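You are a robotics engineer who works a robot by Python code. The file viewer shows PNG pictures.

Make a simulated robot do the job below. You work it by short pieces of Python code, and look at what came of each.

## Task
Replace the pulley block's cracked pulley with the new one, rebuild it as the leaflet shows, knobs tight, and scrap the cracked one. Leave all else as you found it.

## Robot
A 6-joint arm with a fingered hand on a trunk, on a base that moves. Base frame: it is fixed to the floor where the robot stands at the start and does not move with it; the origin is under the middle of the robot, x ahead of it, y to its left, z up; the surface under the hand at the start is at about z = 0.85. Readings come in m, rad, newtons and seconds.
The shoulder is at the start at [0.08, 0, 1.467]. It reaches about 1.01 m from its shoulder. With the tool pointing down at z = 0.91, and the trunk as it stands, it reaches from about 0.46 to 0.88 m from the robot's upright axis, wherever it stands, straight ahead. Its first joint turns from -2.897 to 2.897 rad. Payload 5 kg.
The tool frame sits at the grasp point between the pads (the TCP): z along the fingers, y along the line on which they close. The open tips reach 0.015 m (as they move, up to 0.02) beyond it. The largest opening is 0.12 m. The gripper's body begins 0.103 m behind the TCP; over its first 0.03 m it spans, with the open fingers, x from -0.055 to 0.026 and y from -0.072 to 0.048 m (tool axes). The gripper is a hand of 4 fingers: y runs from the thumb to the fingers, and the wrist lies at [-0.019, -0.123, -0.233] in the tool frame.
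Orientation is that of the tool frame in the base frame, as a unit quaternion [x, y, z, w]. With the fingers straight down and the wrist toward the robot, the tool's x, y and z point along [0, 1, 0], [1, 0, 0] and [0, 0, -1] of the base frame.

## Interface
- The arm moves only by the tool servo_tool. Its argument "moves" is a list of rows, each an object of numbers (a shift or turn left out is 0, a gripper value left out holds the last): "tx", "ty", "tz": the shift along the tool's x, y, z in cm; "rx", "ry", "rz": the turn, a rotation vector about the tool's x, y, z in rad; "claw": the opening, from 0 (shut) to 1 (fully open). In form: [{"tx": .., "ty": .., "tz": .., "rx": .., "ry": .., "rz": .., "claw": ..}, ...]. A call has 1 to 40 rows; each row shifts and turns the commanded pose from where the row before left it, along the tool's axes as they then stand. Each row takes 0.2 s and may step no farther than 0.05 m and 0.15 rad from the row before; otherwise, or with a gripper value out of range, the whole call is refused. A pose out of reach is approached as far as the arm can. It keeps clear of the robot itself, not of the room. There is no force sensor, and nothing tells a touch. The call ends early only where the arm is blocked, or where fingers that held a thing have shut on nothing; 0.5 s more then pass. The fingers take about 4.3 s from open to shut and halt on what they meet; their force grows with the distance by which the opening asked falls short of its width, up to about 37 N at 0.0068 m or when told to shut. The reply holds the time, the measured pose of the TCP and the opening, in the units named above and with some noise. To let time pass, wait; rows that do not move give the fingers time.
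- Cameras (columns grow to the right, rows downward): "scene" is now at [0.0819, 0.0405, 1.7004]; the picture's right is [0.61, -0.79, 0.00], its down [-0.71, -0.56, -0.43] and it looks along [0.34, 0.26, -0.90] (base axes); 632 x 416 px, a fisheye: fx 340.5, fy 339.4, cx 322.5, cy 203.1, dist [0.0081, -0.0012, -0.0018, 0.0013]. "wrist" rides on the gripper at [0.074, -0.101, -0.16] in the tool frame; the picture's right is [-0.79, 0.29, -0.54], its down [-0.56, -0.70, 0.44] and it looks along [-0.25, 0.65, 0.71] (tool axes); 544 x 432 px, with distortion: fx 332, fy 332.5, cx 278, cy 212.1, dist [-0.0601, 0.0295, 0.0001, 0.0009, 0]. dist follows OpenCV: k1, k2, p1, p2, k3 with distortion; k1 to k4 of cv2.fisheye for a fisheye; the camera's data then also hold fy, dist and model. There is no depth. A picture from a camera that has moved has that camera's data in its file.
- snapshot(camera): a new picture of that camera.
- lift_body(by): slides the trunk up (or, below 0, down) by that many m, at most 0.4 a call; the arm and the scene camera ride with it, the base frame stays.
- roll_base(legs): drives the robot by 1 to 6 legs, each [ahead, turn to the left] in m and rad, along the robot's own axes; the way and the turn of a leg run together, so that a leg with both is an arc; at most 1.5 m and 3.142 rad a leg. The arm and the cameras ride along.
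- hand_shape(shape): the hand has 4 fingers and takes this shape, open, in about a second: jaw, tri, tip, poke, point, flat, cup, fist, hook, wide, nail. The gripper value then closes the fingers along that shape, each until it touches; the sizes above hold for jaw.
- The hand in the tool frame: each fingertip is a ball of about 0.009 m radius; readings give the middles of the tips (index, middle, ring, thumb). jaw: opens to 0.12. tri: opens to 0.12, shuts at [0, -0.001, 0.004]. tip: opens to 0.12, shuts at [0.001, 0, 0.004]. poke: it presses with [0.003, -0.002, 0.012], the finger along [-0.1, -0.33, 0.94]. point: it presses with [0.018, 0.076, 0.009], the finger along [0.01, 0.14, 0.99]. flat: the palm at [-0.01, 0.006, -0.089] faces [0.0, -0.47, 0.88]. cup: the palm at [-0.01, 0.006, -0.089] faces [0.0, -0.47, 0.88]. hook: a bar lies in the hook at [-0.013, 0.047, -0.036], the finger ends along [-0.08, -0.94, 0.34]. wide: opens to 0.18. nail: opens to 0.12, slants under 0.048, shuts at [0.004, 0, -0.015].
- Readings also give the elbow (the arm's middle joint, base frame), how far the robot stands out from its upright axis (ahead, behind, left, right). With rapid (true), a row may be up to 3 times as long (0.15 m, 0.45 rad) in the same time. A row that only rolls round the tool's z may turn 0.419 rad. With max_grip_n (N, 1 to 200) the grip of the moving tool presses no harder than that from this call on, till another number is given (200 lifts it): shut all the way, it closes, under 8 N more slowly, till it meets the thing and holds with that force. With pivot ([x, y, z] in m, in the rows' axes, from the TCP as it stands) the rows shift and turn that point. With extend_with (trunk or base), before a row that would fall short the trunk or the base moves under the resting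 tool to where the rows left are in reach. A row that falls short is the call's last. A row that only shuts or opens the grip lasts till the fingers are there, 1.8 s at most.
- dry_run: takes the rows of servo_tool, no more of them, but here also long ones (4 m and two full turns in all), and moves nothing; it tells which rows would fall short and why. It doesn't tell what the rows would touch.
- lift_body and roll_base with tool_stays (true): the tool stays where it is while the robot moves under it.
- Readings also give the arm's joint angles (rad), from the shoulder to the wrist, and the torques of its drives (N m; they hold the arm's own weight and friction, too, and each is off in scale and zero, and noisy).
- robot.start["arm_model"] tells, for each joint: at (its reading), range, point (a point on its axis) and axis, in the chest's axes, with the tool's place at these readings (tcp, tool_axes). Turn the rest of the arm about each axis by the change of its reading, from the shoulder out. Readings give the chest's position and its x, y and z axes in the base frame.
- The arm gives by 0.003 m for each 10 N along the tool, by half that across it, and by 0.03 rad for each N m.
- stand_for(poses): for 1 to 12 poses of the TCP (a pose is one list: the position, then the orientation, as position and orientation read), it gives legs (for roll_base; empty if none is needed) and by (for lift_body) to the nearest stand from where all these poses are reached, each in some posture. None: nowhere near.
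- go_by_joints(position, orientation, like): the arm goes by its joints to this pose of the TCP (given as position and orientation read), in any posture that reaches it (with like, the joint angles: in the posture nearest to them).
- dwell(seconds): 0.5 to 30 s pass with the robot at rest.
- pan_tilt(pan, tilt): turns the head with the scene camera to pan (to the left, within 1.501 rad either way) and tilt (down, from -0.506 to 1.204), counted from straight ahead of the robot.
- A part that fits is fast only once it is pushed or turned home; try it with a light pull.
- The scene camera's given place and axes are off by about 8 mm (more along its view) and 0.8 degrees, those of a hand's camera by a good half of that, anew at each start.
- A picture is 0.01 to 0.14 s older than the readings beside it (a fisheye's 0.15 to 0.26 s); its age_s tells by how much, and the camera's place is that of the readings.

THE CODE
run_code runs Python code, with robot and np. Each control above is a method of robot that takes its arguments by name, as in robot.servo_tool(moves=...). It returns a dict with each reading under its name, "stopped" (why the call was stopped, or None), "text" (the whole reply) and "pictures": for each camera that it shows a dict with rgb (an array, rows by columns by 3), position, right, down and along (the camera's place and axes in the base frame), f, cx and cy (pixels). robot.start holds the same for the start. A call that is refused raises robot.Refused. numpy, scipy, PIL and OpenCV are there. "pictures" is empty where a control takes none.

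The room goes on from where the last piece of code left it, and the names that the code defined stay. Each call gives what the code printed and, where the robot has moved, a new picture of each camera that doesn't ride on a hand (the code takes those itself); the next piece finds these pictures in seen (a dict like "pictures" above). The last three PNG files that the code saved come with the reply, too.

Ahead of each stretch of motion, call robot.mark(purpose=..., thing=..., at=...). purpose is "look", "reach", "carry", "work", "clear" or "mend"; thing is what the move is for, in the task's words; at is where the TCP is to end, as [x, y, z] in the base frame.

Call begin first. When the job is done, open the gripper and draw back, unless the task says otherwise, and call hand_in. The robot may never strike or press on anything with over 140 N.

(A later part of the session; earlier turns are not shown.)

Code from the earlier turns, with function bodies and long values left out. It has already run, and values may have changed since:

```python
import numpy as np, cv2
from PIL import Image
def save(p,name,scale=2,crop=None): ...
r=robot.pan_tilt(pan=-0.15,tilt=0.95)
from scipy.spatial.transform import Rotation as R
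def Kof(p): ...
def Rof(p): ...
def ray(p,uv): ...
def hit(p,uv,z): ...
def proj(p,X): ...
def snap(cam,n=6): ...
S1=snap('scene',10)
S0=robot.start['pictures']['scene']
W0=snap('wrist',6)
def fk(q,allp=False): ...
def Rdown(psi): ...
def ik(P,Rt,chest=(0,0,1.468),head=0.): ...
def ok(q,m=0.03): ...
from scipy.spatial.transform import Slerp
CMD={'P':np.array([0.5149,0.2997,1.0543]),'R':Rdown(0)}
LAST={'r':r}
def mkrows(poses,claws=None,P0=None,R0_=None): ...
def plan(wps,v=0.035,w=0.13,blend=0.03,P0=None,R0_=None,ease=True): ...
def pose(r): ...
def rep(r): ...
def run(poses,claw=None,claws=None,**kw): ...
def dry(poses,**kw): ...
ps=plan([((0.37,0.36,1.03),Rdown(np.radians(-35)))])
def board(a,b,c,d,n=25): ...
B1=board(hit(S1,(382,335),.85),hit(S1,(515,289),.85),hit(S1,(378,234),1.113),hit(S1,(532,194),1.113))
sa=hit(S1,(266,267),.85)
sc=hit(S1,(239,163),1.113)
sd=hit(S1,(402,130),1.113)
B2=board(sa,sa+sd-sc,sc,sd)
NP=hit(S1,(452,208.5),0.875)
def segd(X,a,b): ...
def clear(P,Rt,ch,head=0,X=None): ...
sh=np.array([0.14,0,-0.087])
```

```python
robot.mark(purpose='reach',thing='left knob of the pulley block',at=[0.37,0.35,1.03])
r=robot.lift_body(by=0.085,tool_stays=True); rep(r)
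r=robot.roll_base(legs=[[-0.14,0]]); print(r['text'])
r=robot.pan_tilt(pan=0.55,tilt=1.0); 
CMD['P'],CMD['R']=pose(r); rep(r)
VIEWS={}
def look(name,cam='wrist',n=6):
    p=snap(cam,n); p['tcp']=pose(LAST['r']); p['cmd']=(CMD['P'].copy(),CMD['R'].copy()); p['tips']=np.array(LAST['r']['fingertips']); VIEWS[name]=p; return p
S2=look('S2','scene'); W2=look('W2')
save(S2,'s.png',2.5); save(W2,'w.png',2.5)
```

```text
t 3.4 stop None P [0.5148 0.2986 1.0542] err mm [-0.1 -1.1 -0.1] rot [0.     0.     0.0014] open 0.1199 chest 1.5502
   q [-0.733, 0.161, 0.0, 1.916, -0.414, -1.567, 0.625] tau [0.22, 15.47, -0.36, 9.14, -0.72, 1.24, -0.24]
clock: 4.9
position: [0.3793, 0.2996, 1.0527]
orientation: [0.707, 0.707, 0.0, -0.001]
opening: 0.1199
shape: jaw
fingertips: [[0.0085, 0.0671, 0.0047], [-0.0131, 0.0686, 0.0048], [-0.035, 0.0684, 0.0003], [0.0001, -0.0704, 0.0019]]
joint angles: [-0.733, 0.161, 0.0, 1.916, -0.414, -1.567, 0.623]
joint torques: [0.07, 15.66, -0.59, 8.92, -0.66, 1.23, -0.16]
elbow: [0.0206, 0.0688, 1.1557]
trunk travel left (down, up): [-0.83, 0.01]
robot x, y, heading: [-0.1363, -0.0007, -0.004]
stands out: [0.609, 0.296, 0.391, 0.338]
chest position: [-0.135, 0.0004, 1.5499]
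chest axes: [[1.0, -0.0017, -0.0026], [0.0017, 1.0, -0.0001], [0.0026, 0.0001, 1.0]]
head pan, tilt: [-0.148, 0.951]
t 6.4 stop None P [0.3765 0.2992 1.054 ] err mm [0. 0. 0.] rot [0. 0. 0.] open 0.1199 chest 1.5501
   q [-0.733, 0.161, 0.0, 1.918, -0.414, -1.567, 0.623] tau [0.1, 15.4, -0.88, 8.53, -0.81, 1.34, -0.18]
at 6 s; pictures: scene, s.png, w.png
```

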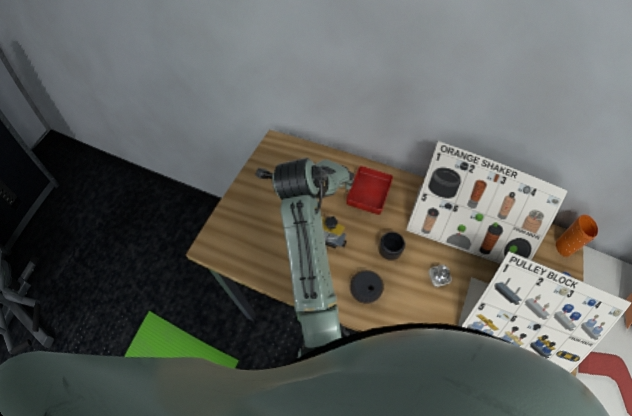

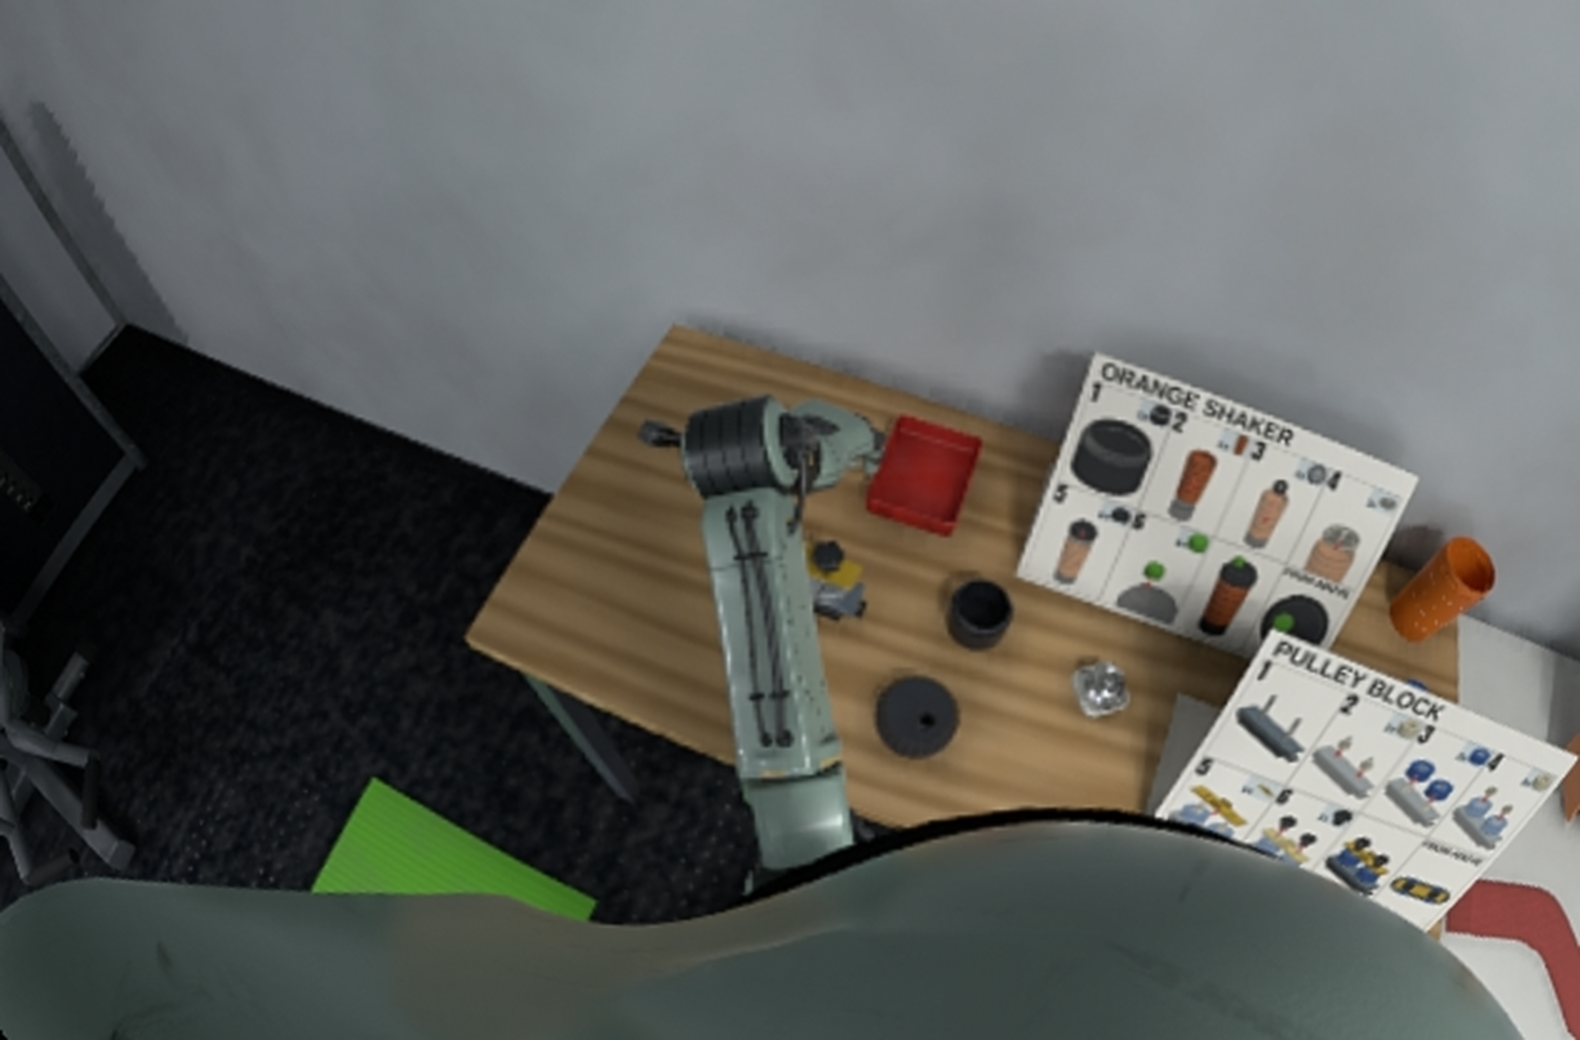

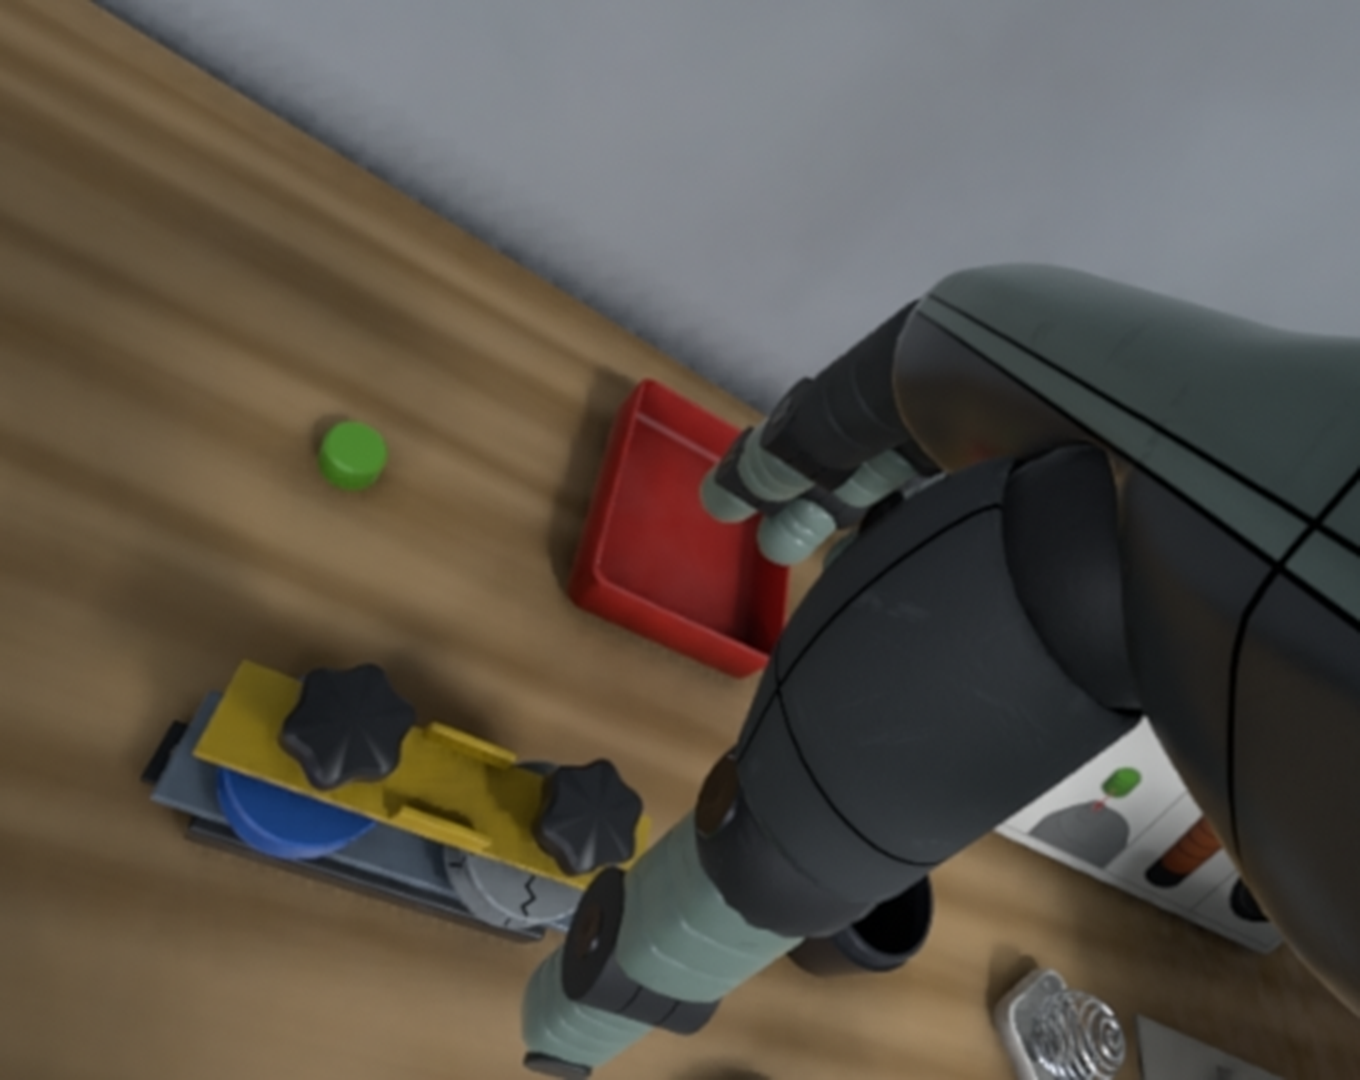

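```python
from PIL import ImageDraw
def zoom(p,name,box,scale=6,pts=None,lines=None,gamma=1.0,grid=10):
    x0,y0,x1,y1=box
    a=(255*(p['rgb']/255.)**gamma).astype(np.uint8)
    im=Image.fromarray(a).crop(box).resize(((x1-x0)*scale,(y1-y0)*scale),Image.BICUBIC)
    d=ImageDraw.Draw(im); f=lambda u:((u[0]-x0+.5)*scale,(u[1]-y0+.5)*scale)
    if grid:
        for x in range(-(-x0//grid)*grid,x1,grid): X=f((x,0))[0]; d.line([(X,0),(X,8)],fill='white'); d.text((X+2,8),str(x),fill='white')
        for y in range(-(-y0//grid)*grid,y1,grid): Y=f((0,y))[1]; d.line([(0,Y),(8,Y)],fill='white'); d.text((10,Y-5),str(y),fill='white')
    if pts is not None:
        for u in np.array(pts).reshape(-1,2):
            X,Y=f(u); d.line([(X-4,Y),(X+4,Y)],fill='red'); d.line([(X,Y-4),(X,Y+4)],fill='red')
    for L in (lines or []): d.line([f(u) for u in proj(p,L)],fill=(0,255,0))
    im.save(name)
zoom(W2,'a.png',(50,250,280,390),7,gamma=.7)
zoom(S2,'b.png',(300,200,370,260),14,gamma=.8)
def tri(obs):
    A=np.zeros((3,3)); b=np.zeros(3)
    for p,uv in obs:
        d=ray(p,uv)[0]; M=np.eye(3)-np.outer(d,d); A+=M; b+=M@p['position']
    X=np.linalg.solve(A,b); return X,[np.round(proj(p,X)-uv,1) for p,uv in obs]
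print(tri([(W2,(140,289)),(S0,(293.5,180.7))]))
print(tri([(W2,(236.5,326)),(S2,(331,221.5))]))
print(tri([(W2,(141.5,178.5)),(W0,(59.5,274.5))]))
```

```text
(array([0.3716, 0.3607, 0.9385]), [array([ 0.2, -0.3]), array([-0.1,  0.1])])
(array([0.3847, 0.272 , 0.9372]), [array([-0.5,  0.7]), array([ 0.1, -0.2])])
(array([0.5115, 0.4259, 0.8632]), [array([0.1, 0.1]), array([-0.2, -0.1])])
at 6 s; pictures: a.png, b.png
```

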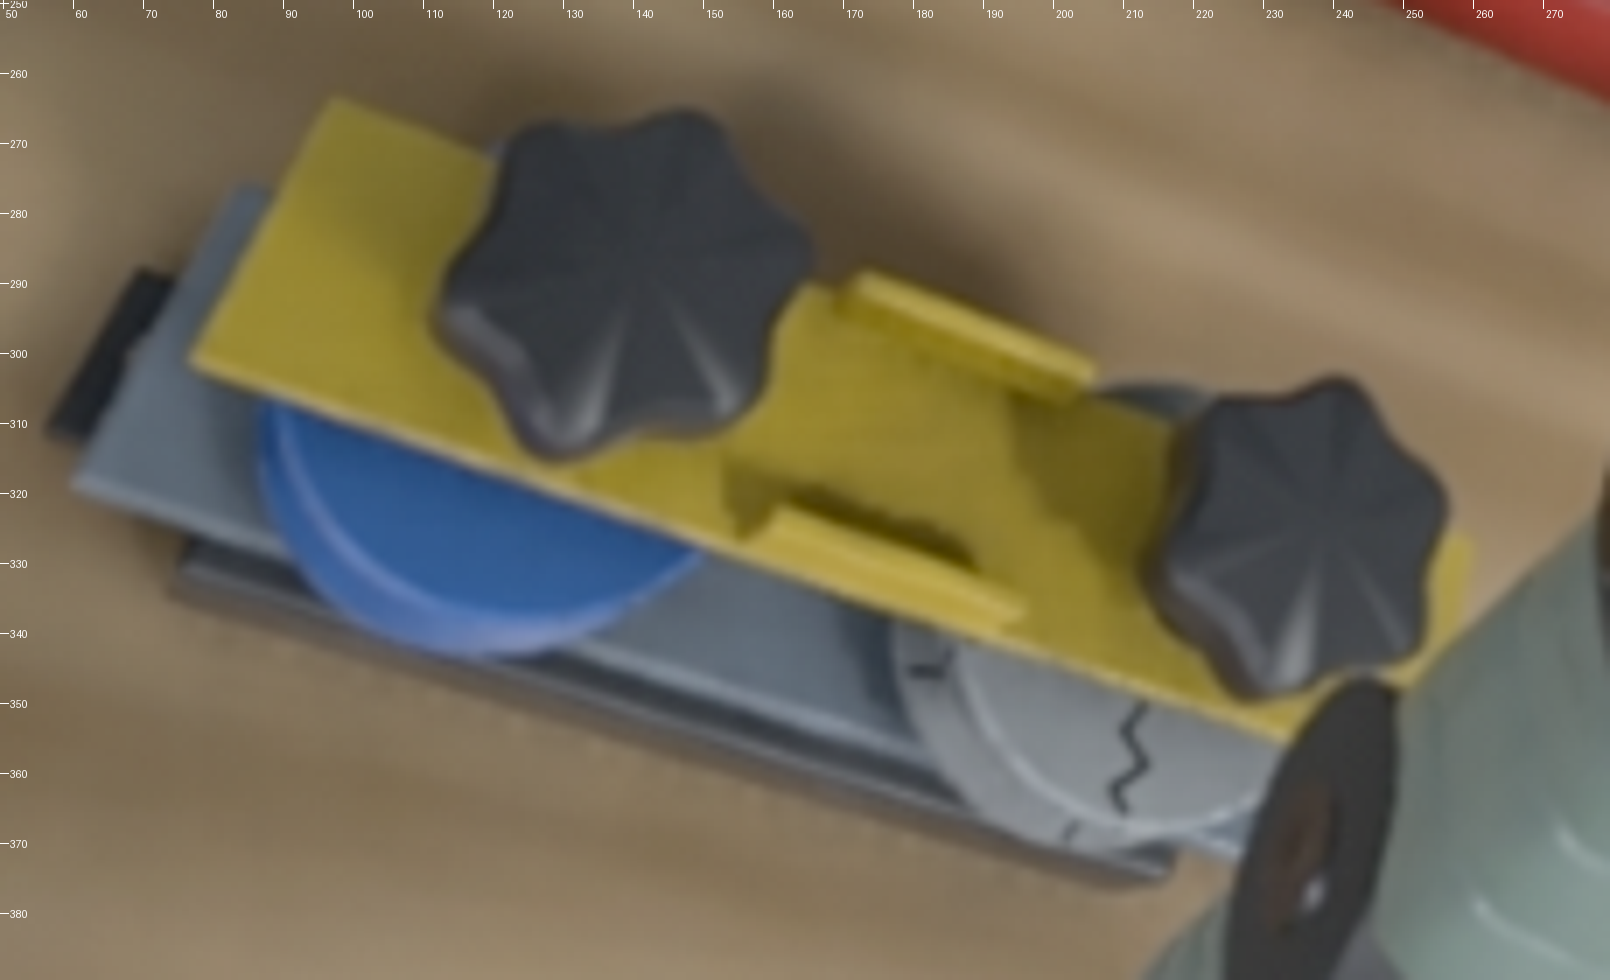

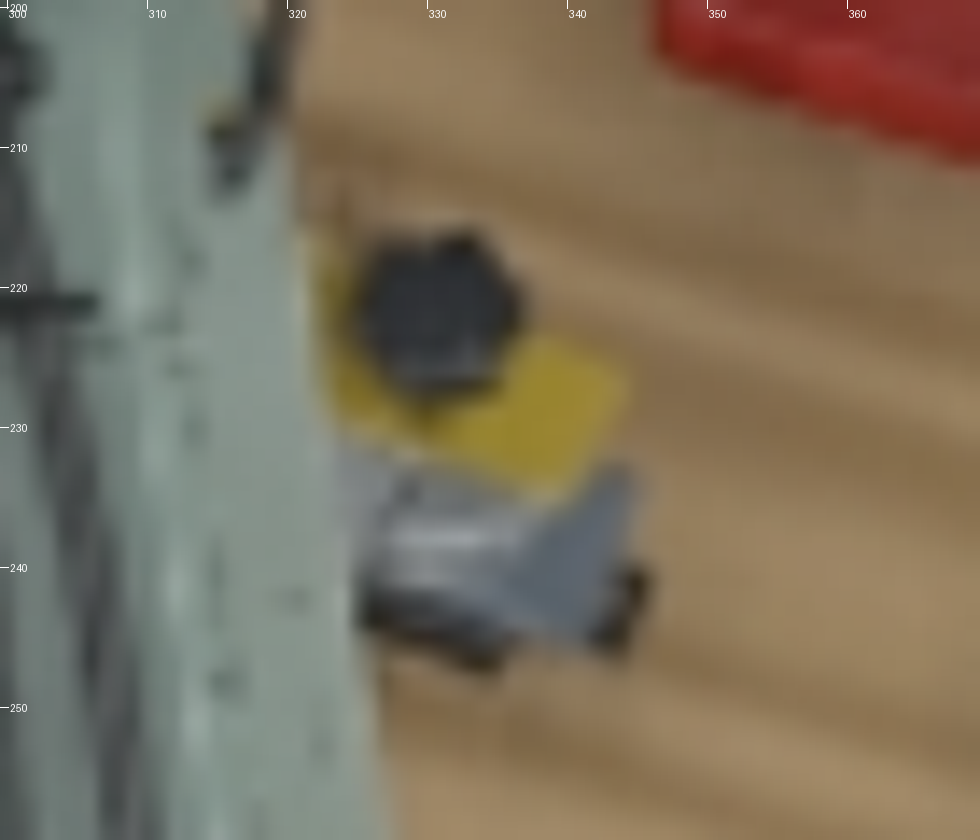

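```python
for lob in ([(125,267.5),(149,265.5),(165.5,285.5),(155,309),(131,311.5),(114,292.5)],[(221,307),(242,303.5),(256.5,322),(251,344),(233,346.5),(216.5,329)]):
    X=hit(W2,lob,0.935); c=X.mean(0); a=np.degrees(np.arctan2(X[:,1]-c[1],X[:,0]-c[0])); print(c,np.linalg.norm(X-c,axis=1),a%60)
robot.mark(purpose='reach',thing='left knob of the pulley block',at=[0.372,0.361,0.93])
r=robot.hand_shape(shape='tri'); print(r['text']); rep(r)
W2b=look('W2b'); 
P,Rt=pose(r); zoom(W2b,'w.png',(0,0,544,432),2,pts=proj(W2b,P+np.array(r['fingertips'])@Rt.T),grid=50)
```

```text
[0.3732 0.3606 0.935 ] [0.0211 0.0207 0.0206 0.0207 0.0197 0.0201] [ 6.6541 11.726   7.4712  5.0533 10.602  10.8008]
[0.3873 0.2709 0.935 ] [0.0219 0.0208 0.0209 0.0213 0.019  0.0204] [11.0656  9.2253  5.0048  5.4876 12.0542  6.8525]
clock: 7.3
position: [0.3765, 0.2992, 1.054]
orientation: [0.707, 0.707, 0.0, 0.0]
opening: 0.1187
shape: tri
fingertips: [[0.0101, 0.068, 0.0037], [-0.0108, 0.0694, 0.0052], [-0.0327, -0.008, -0.0632], [0.0001, -0.0704, 0.0019]]
joint angles: [-0.733, 0.161, 0.0, 1.918, -0.414, -1.567, 0.625]
joint torques: [-0.15, 15.73, -0.44, 8.93, -0.65, 1.25, -0.16]
elbow: [0.0206, 0.0688, 1.1557]
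trunk travel left (down, up): [-0.83, 0.01]
robot x, y, heading: [-0.1363, -0.0007, -0.004]
stands out: [0.607, 0.296, 0.391, 0.338]
chest position: [-0.1379, 0.0009, 1.5501]
chest axes: [[1.0, -0.0016, 0.0], [0.0016, 1.0, -0.0001], [0.0, 0.0001, 1.0]]
head pan, tilt: [0.55, 1.0]
t 7.3 stop None P [0.3765 0.2992 1.054 ] err mm [0. 0. 0.] rot [0. 0. 0.] open 0.1187 chest 1.5501
   q [-0.733, 0.161, 0.0, 1.918, -0.414, -1.567, 0.625] tau [-0.15, 15.73, -0.44, 8.93, -0.65, 1.25, -0.16]
at 7 s; pictures: scene, w.png
```

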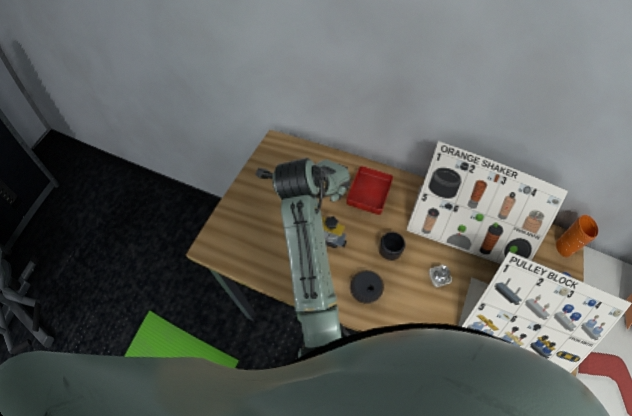

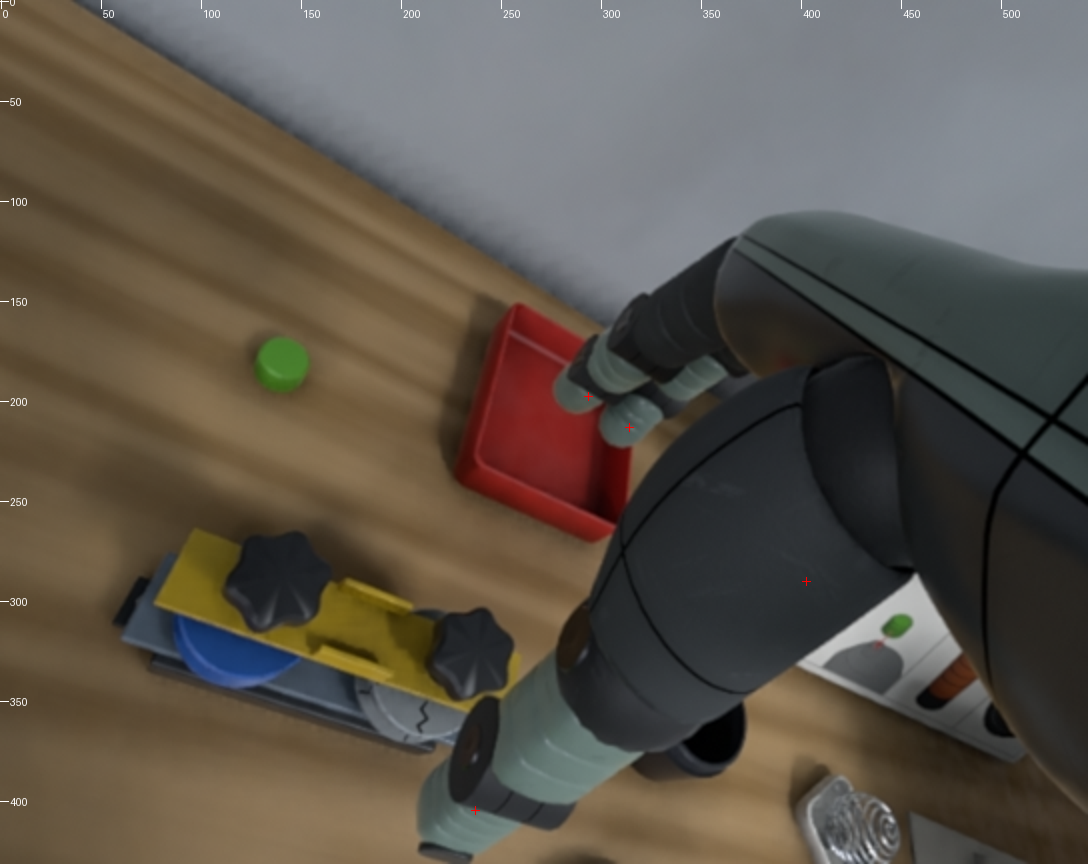

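```python
D=lambda a:Rdown(np.radians(a))
CH=lambda:np.array(LAST['r']['chest position'])
for P in [(0.372,0.361),(0.385,0.272)]:
  for z in (0.99,0.975,0.96,0.935):
    g=[d for d in range(-130,230,2) if ok(ik((*P,z),D(d),CH()),0.015)]
    segs=np.split(g,np.where(np.diff(g)>2)[0]+1); print(P,z,[(int(s[0]),int(s[-1])) for s in segs if len(s)])
r=run(plan([((0.374,0.335,1.012),D(-42))]),claw=0.55); print(r['fingertips'])
W3=look('W3'); S3=look('S3','scene')
save(W3,'w.png',2.5); zoom(S3,'b.png',(270,180,370,270),12,gamma=.8)
```

```text
(0.372, 0.361) 0.99 [(-124, -116), (-74, 186)]
(0.372, 0.361) 0.975 [(-114, 176)]
(0.372, 0.361) 0.96 [(-108, 170)]
(0.372, 0.361) 0.935 [(-98, 158)]
(0.385, 0.272) 0.99 [(-70, 144)]
(0.385, 0.272) 0.975 [(-74, 154)]
(0.385, 0.272) 0.96 [(-80, 170)]
(0.385, 0.272) 0.935 [(-130, -120), (-102, 202), (226, 228)]
t 9.2 stop None P [0.3744 0.3351 1.0121] err mm [0.4 0.1 0.1] rot [-0.0018 -0.0008 -0.0017] open 0.0657 chest 1.5501
   q [-0.888, 0.37, 0.0, 1.489, -0.674, -1.831, 1.435] tau [0.67, 19.24, -0.81, 8.41, -1.16, 0.32, -0.22]
[[0.0109, 0.0403, 0.0057], [-0.0115, 0.0419, 0.0046], [-0.0334, -0.0085, -0.0651], [-0.0002, -0.0431, 0.0042]]
at 9 s; pictures: scene, w.png, b.png
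```

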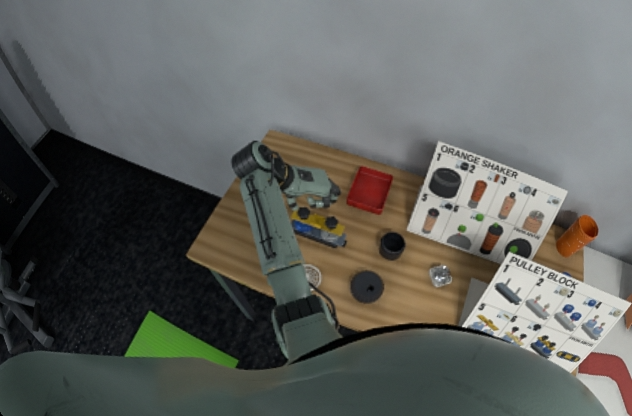

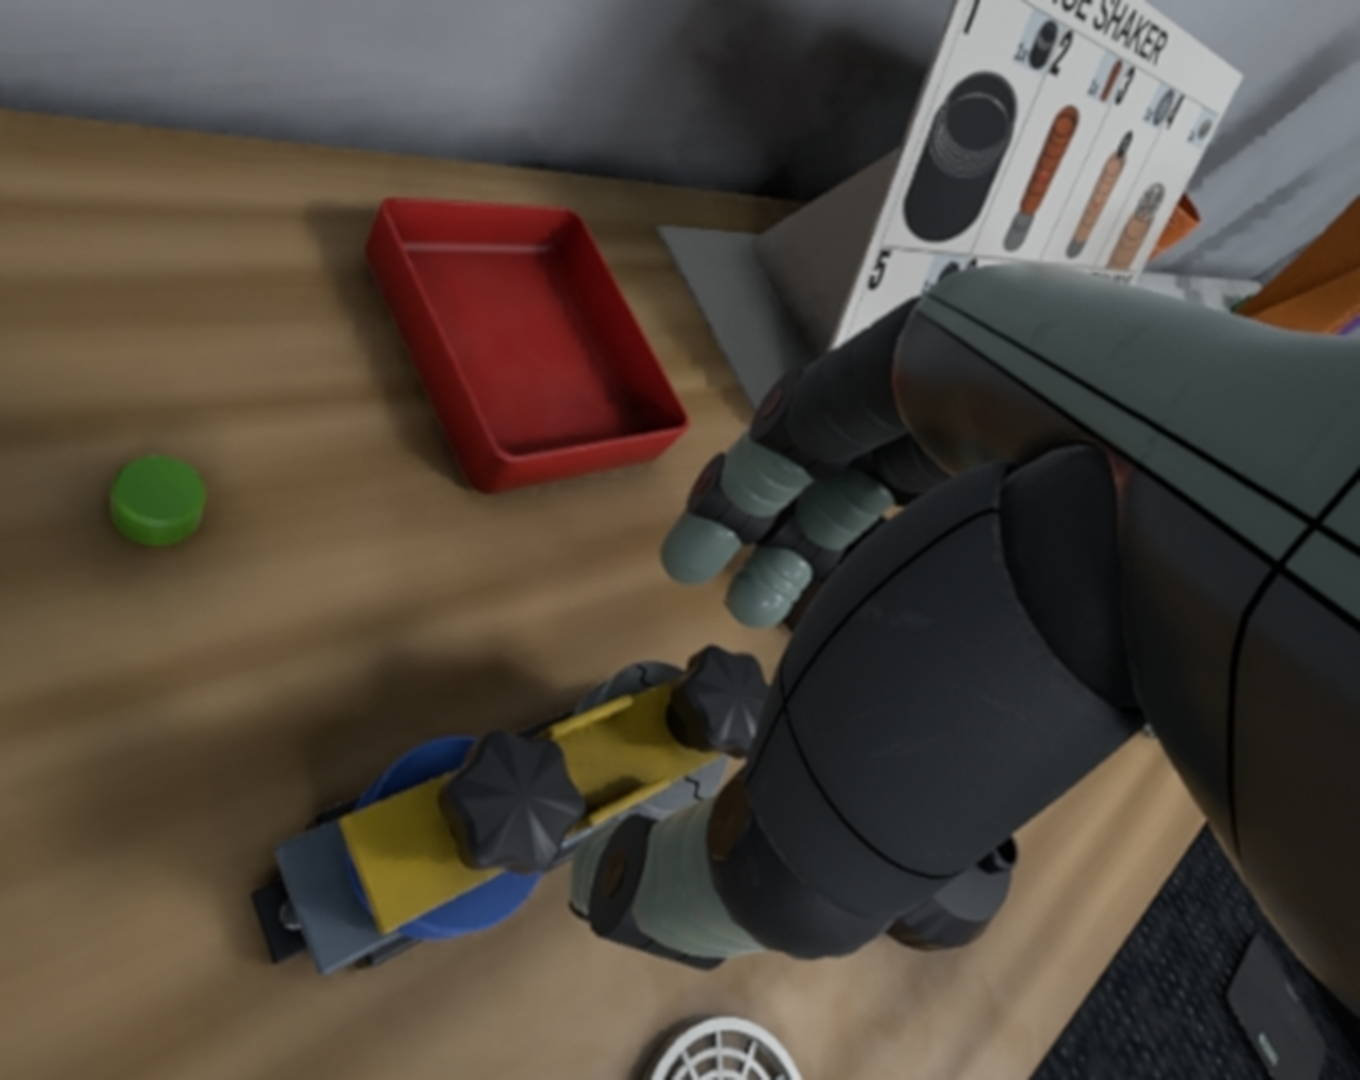

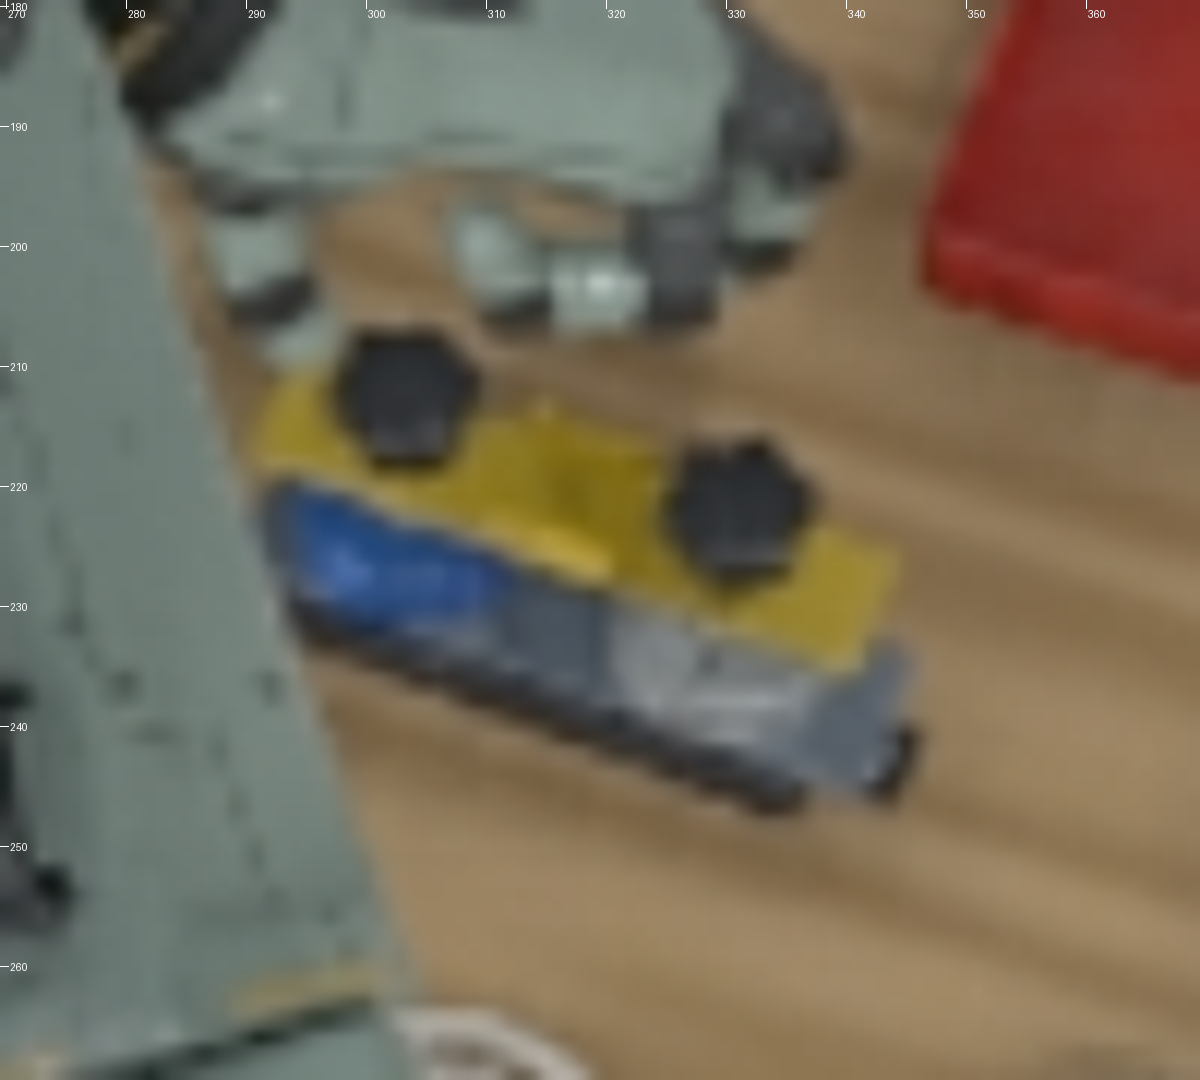

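```python
r=run(plan([((0.372,0.360,0.968),D(-81.4))])); print(r['fingertips'])
W4=look('W4'); S4=look('S4','scene')
save(W4,'w.png',2.5); zoom(W4,'a.png',(150,220,320,400),7,gamma=.7); zoom(W3,'b.png',(90,245,320,400),7,gamma=.7)
```

```text
t 11.0 stop None P [0.3723 0.359  0.968 ] err mm [ 0.3 -1.   0. ] rot [-0.0002  0.002  -0.0039] open 0.0657 chest 1.5501
   q [-0.883, 0.667, 0.0, 0.86, -0.499, -1.948, 2.22] tau [0.21, 23.92, -0.98, 7.22, -1.02, -0.84, -0.25]
[[0.0109, 0.0403, 0.0057], [-0.0115, 0.0419, 0.0046], [-0.0334, -0.0085, -0.0651], [-0.0002, -0.0431, 0.0042]]
at 11 s; pictures: scene, w.png, a.png, b.png
```

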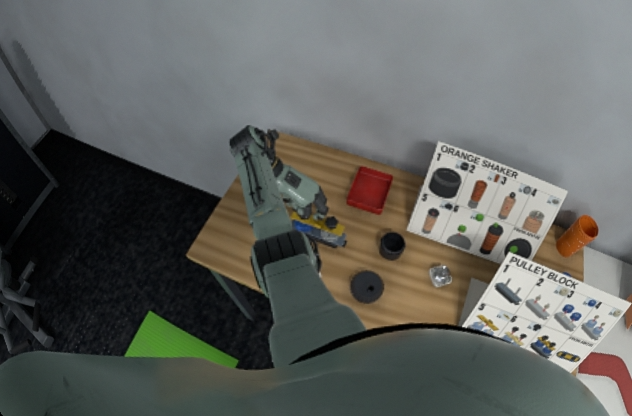

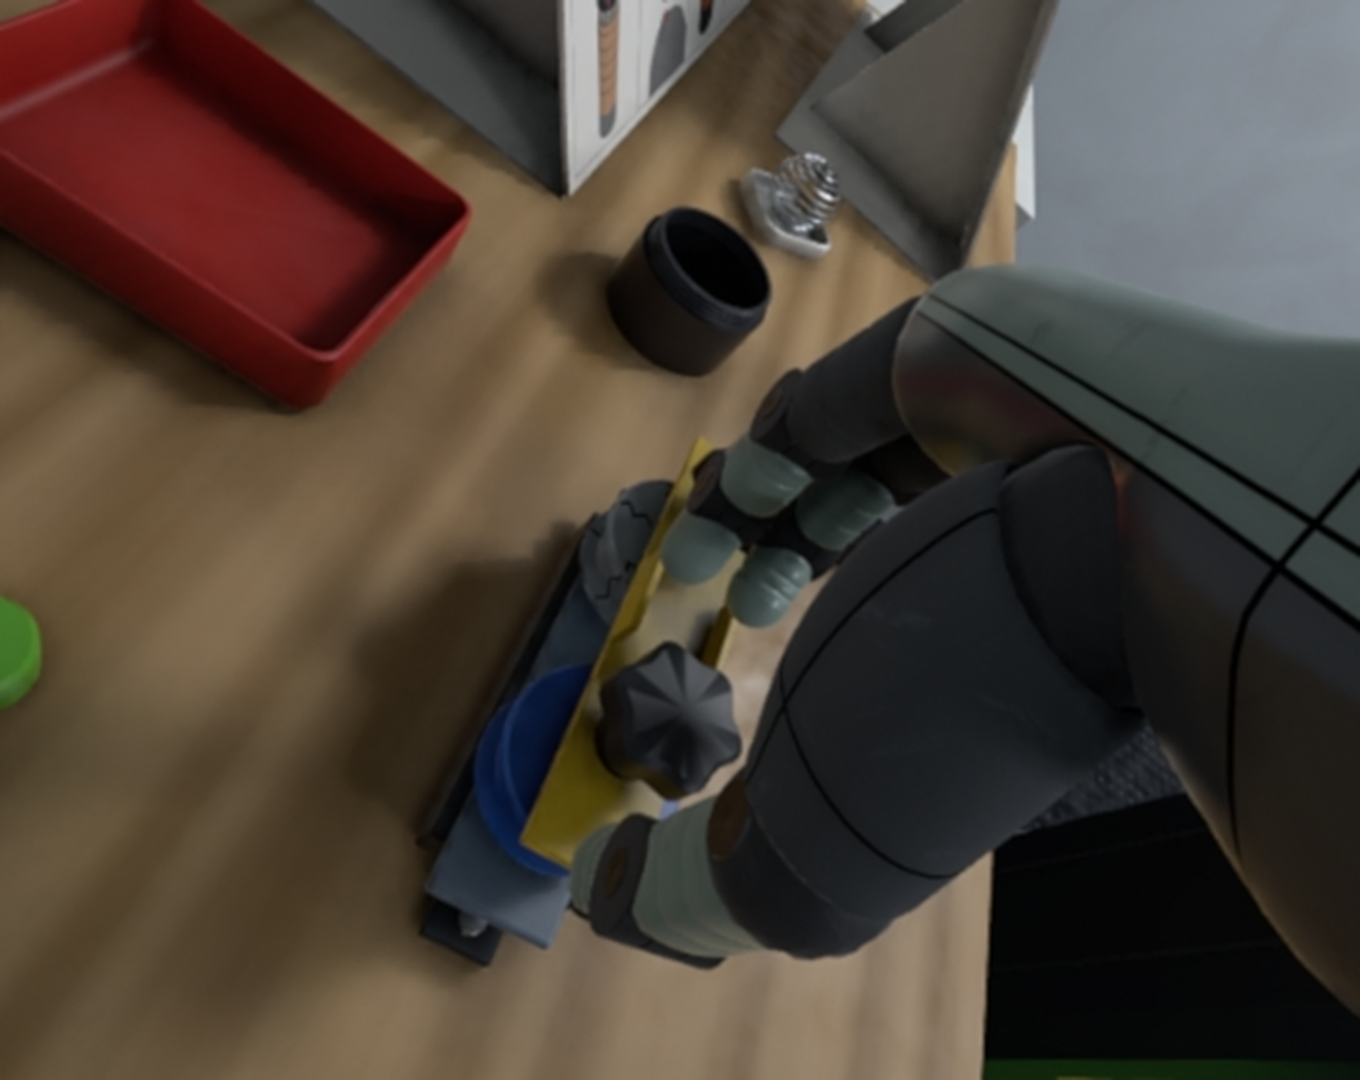

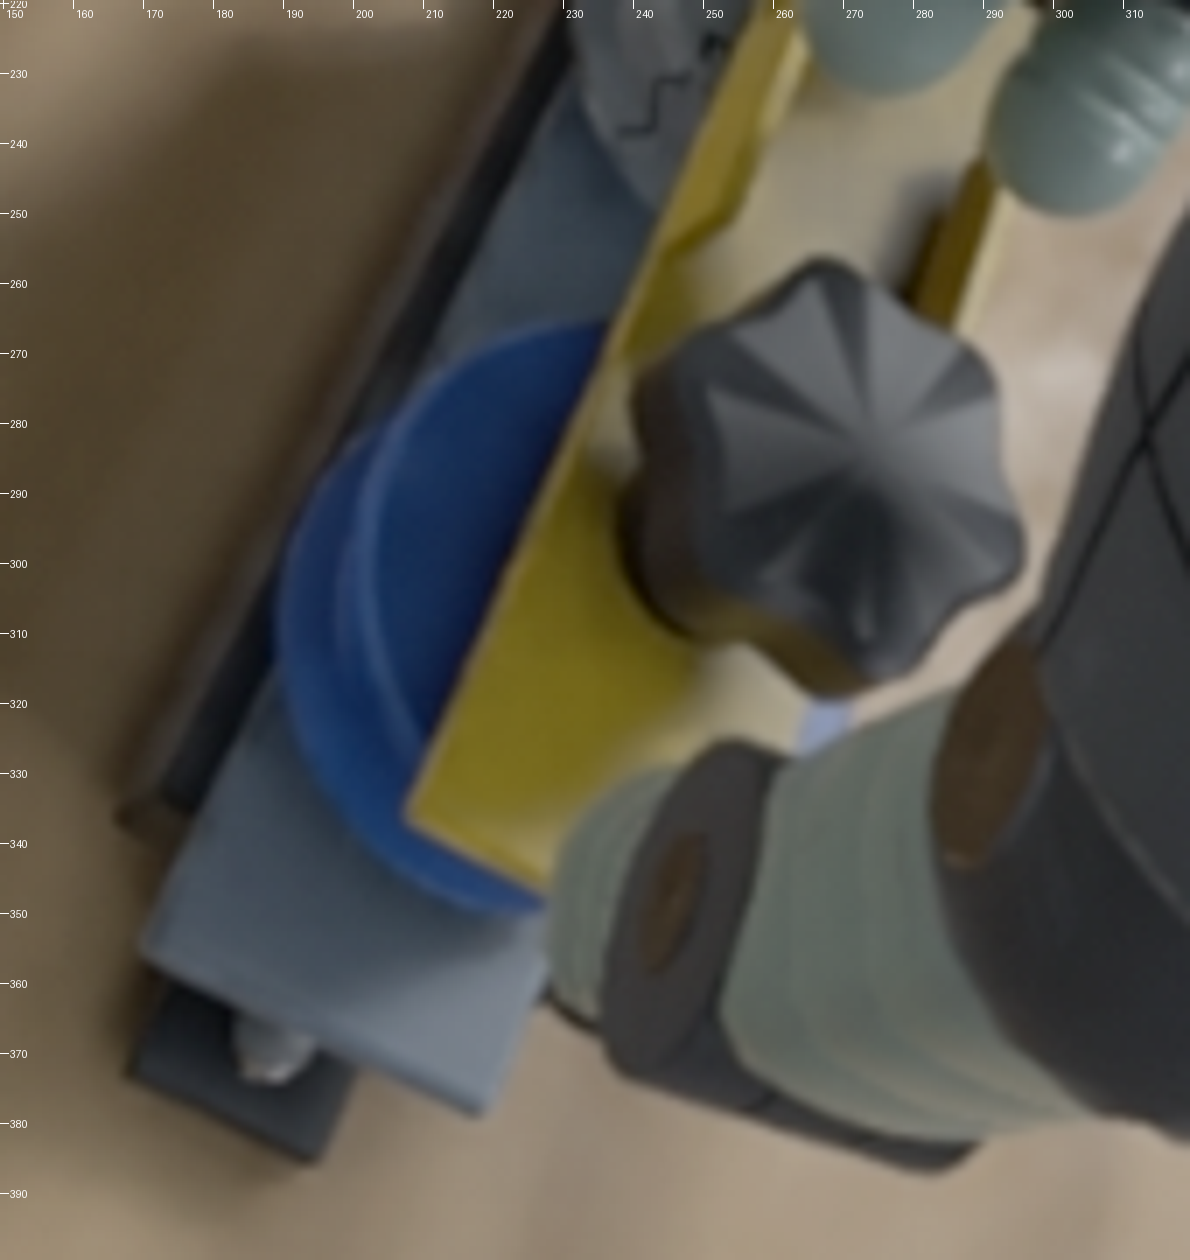

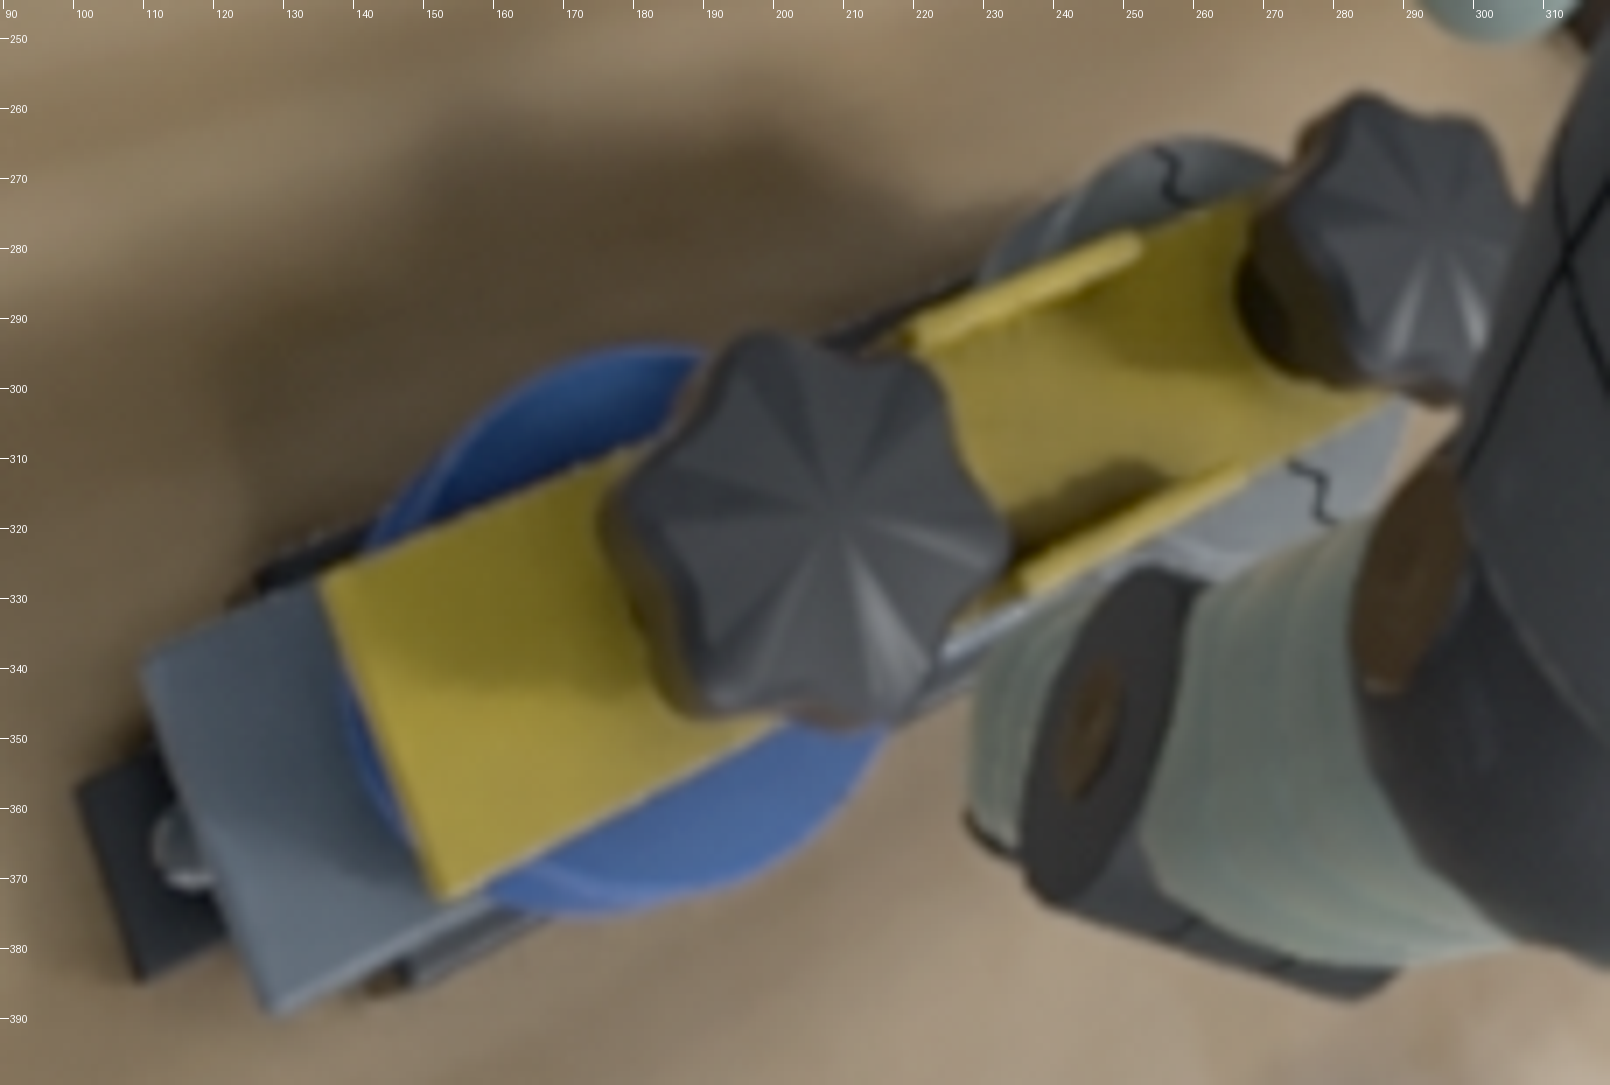

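```python
W0['tcp']=(np.array([0.5149,0.2997,1.0543]),Rdown(0)); VIEWS['W0']=W0
for n in('W0','W2','W3','W4'):
    p=VIEWS[n]; P,Rt=p['tcp']; print(n,Rt.T@(p['position']-P),R.from_matrix(Rt.T@Rof(p)).as_rotvec())
def multi(items,name,scale=8,half=22):
    ims=[]
    for p,(u,v) in items:
        zoom(p,'/tmp/_z.bmp',(int(u)-half,int(v)-half,int(u)+half,int(v)+half),scale,gamma=.7,grid=5,pts=[(u,v)]); ims.append(Image.open('/tmp/_z.bmp').copy())
    w=ims[0].width; nc=min(4,len(ims)); nr=-(-len(ims)//nc); o=Image.new('RGB',(w*nc,w*nr))
    for i,im in enumerate(ims): o.paste(im,(w*(i%nc),w*(i//nc)))
    o.save(name)
multi([(W0,(59.5,274.5)),(W2,(141.5,178.5)),(W3,(63,196)),(W0,(333,408)),(W2,(399,332)),(W4,(227,77)),(W0,(188,335)),(W2,(239,229)),(W3,(201,181)),(W4,(131,142)),(W3,(274,168)),(W4,(187,83))],'a.png')
```

```text
W0 [ 0.0737 -0.101  -0.16  ] [-0.6073  0.8393  2.453 ]
W2 [ 0.0751 -0.1017 -0.1597] [-0.6092  0.8381  2.4539]
W3 [ 0.073  -0.1008 -0.1592] [-0.6085  0.8403  2.4554]
W4 [ 0.0736 -0.1025 -0.1584] [-0.6086  0.8379  2.4535]
at 11 s; pictures: a.png
```

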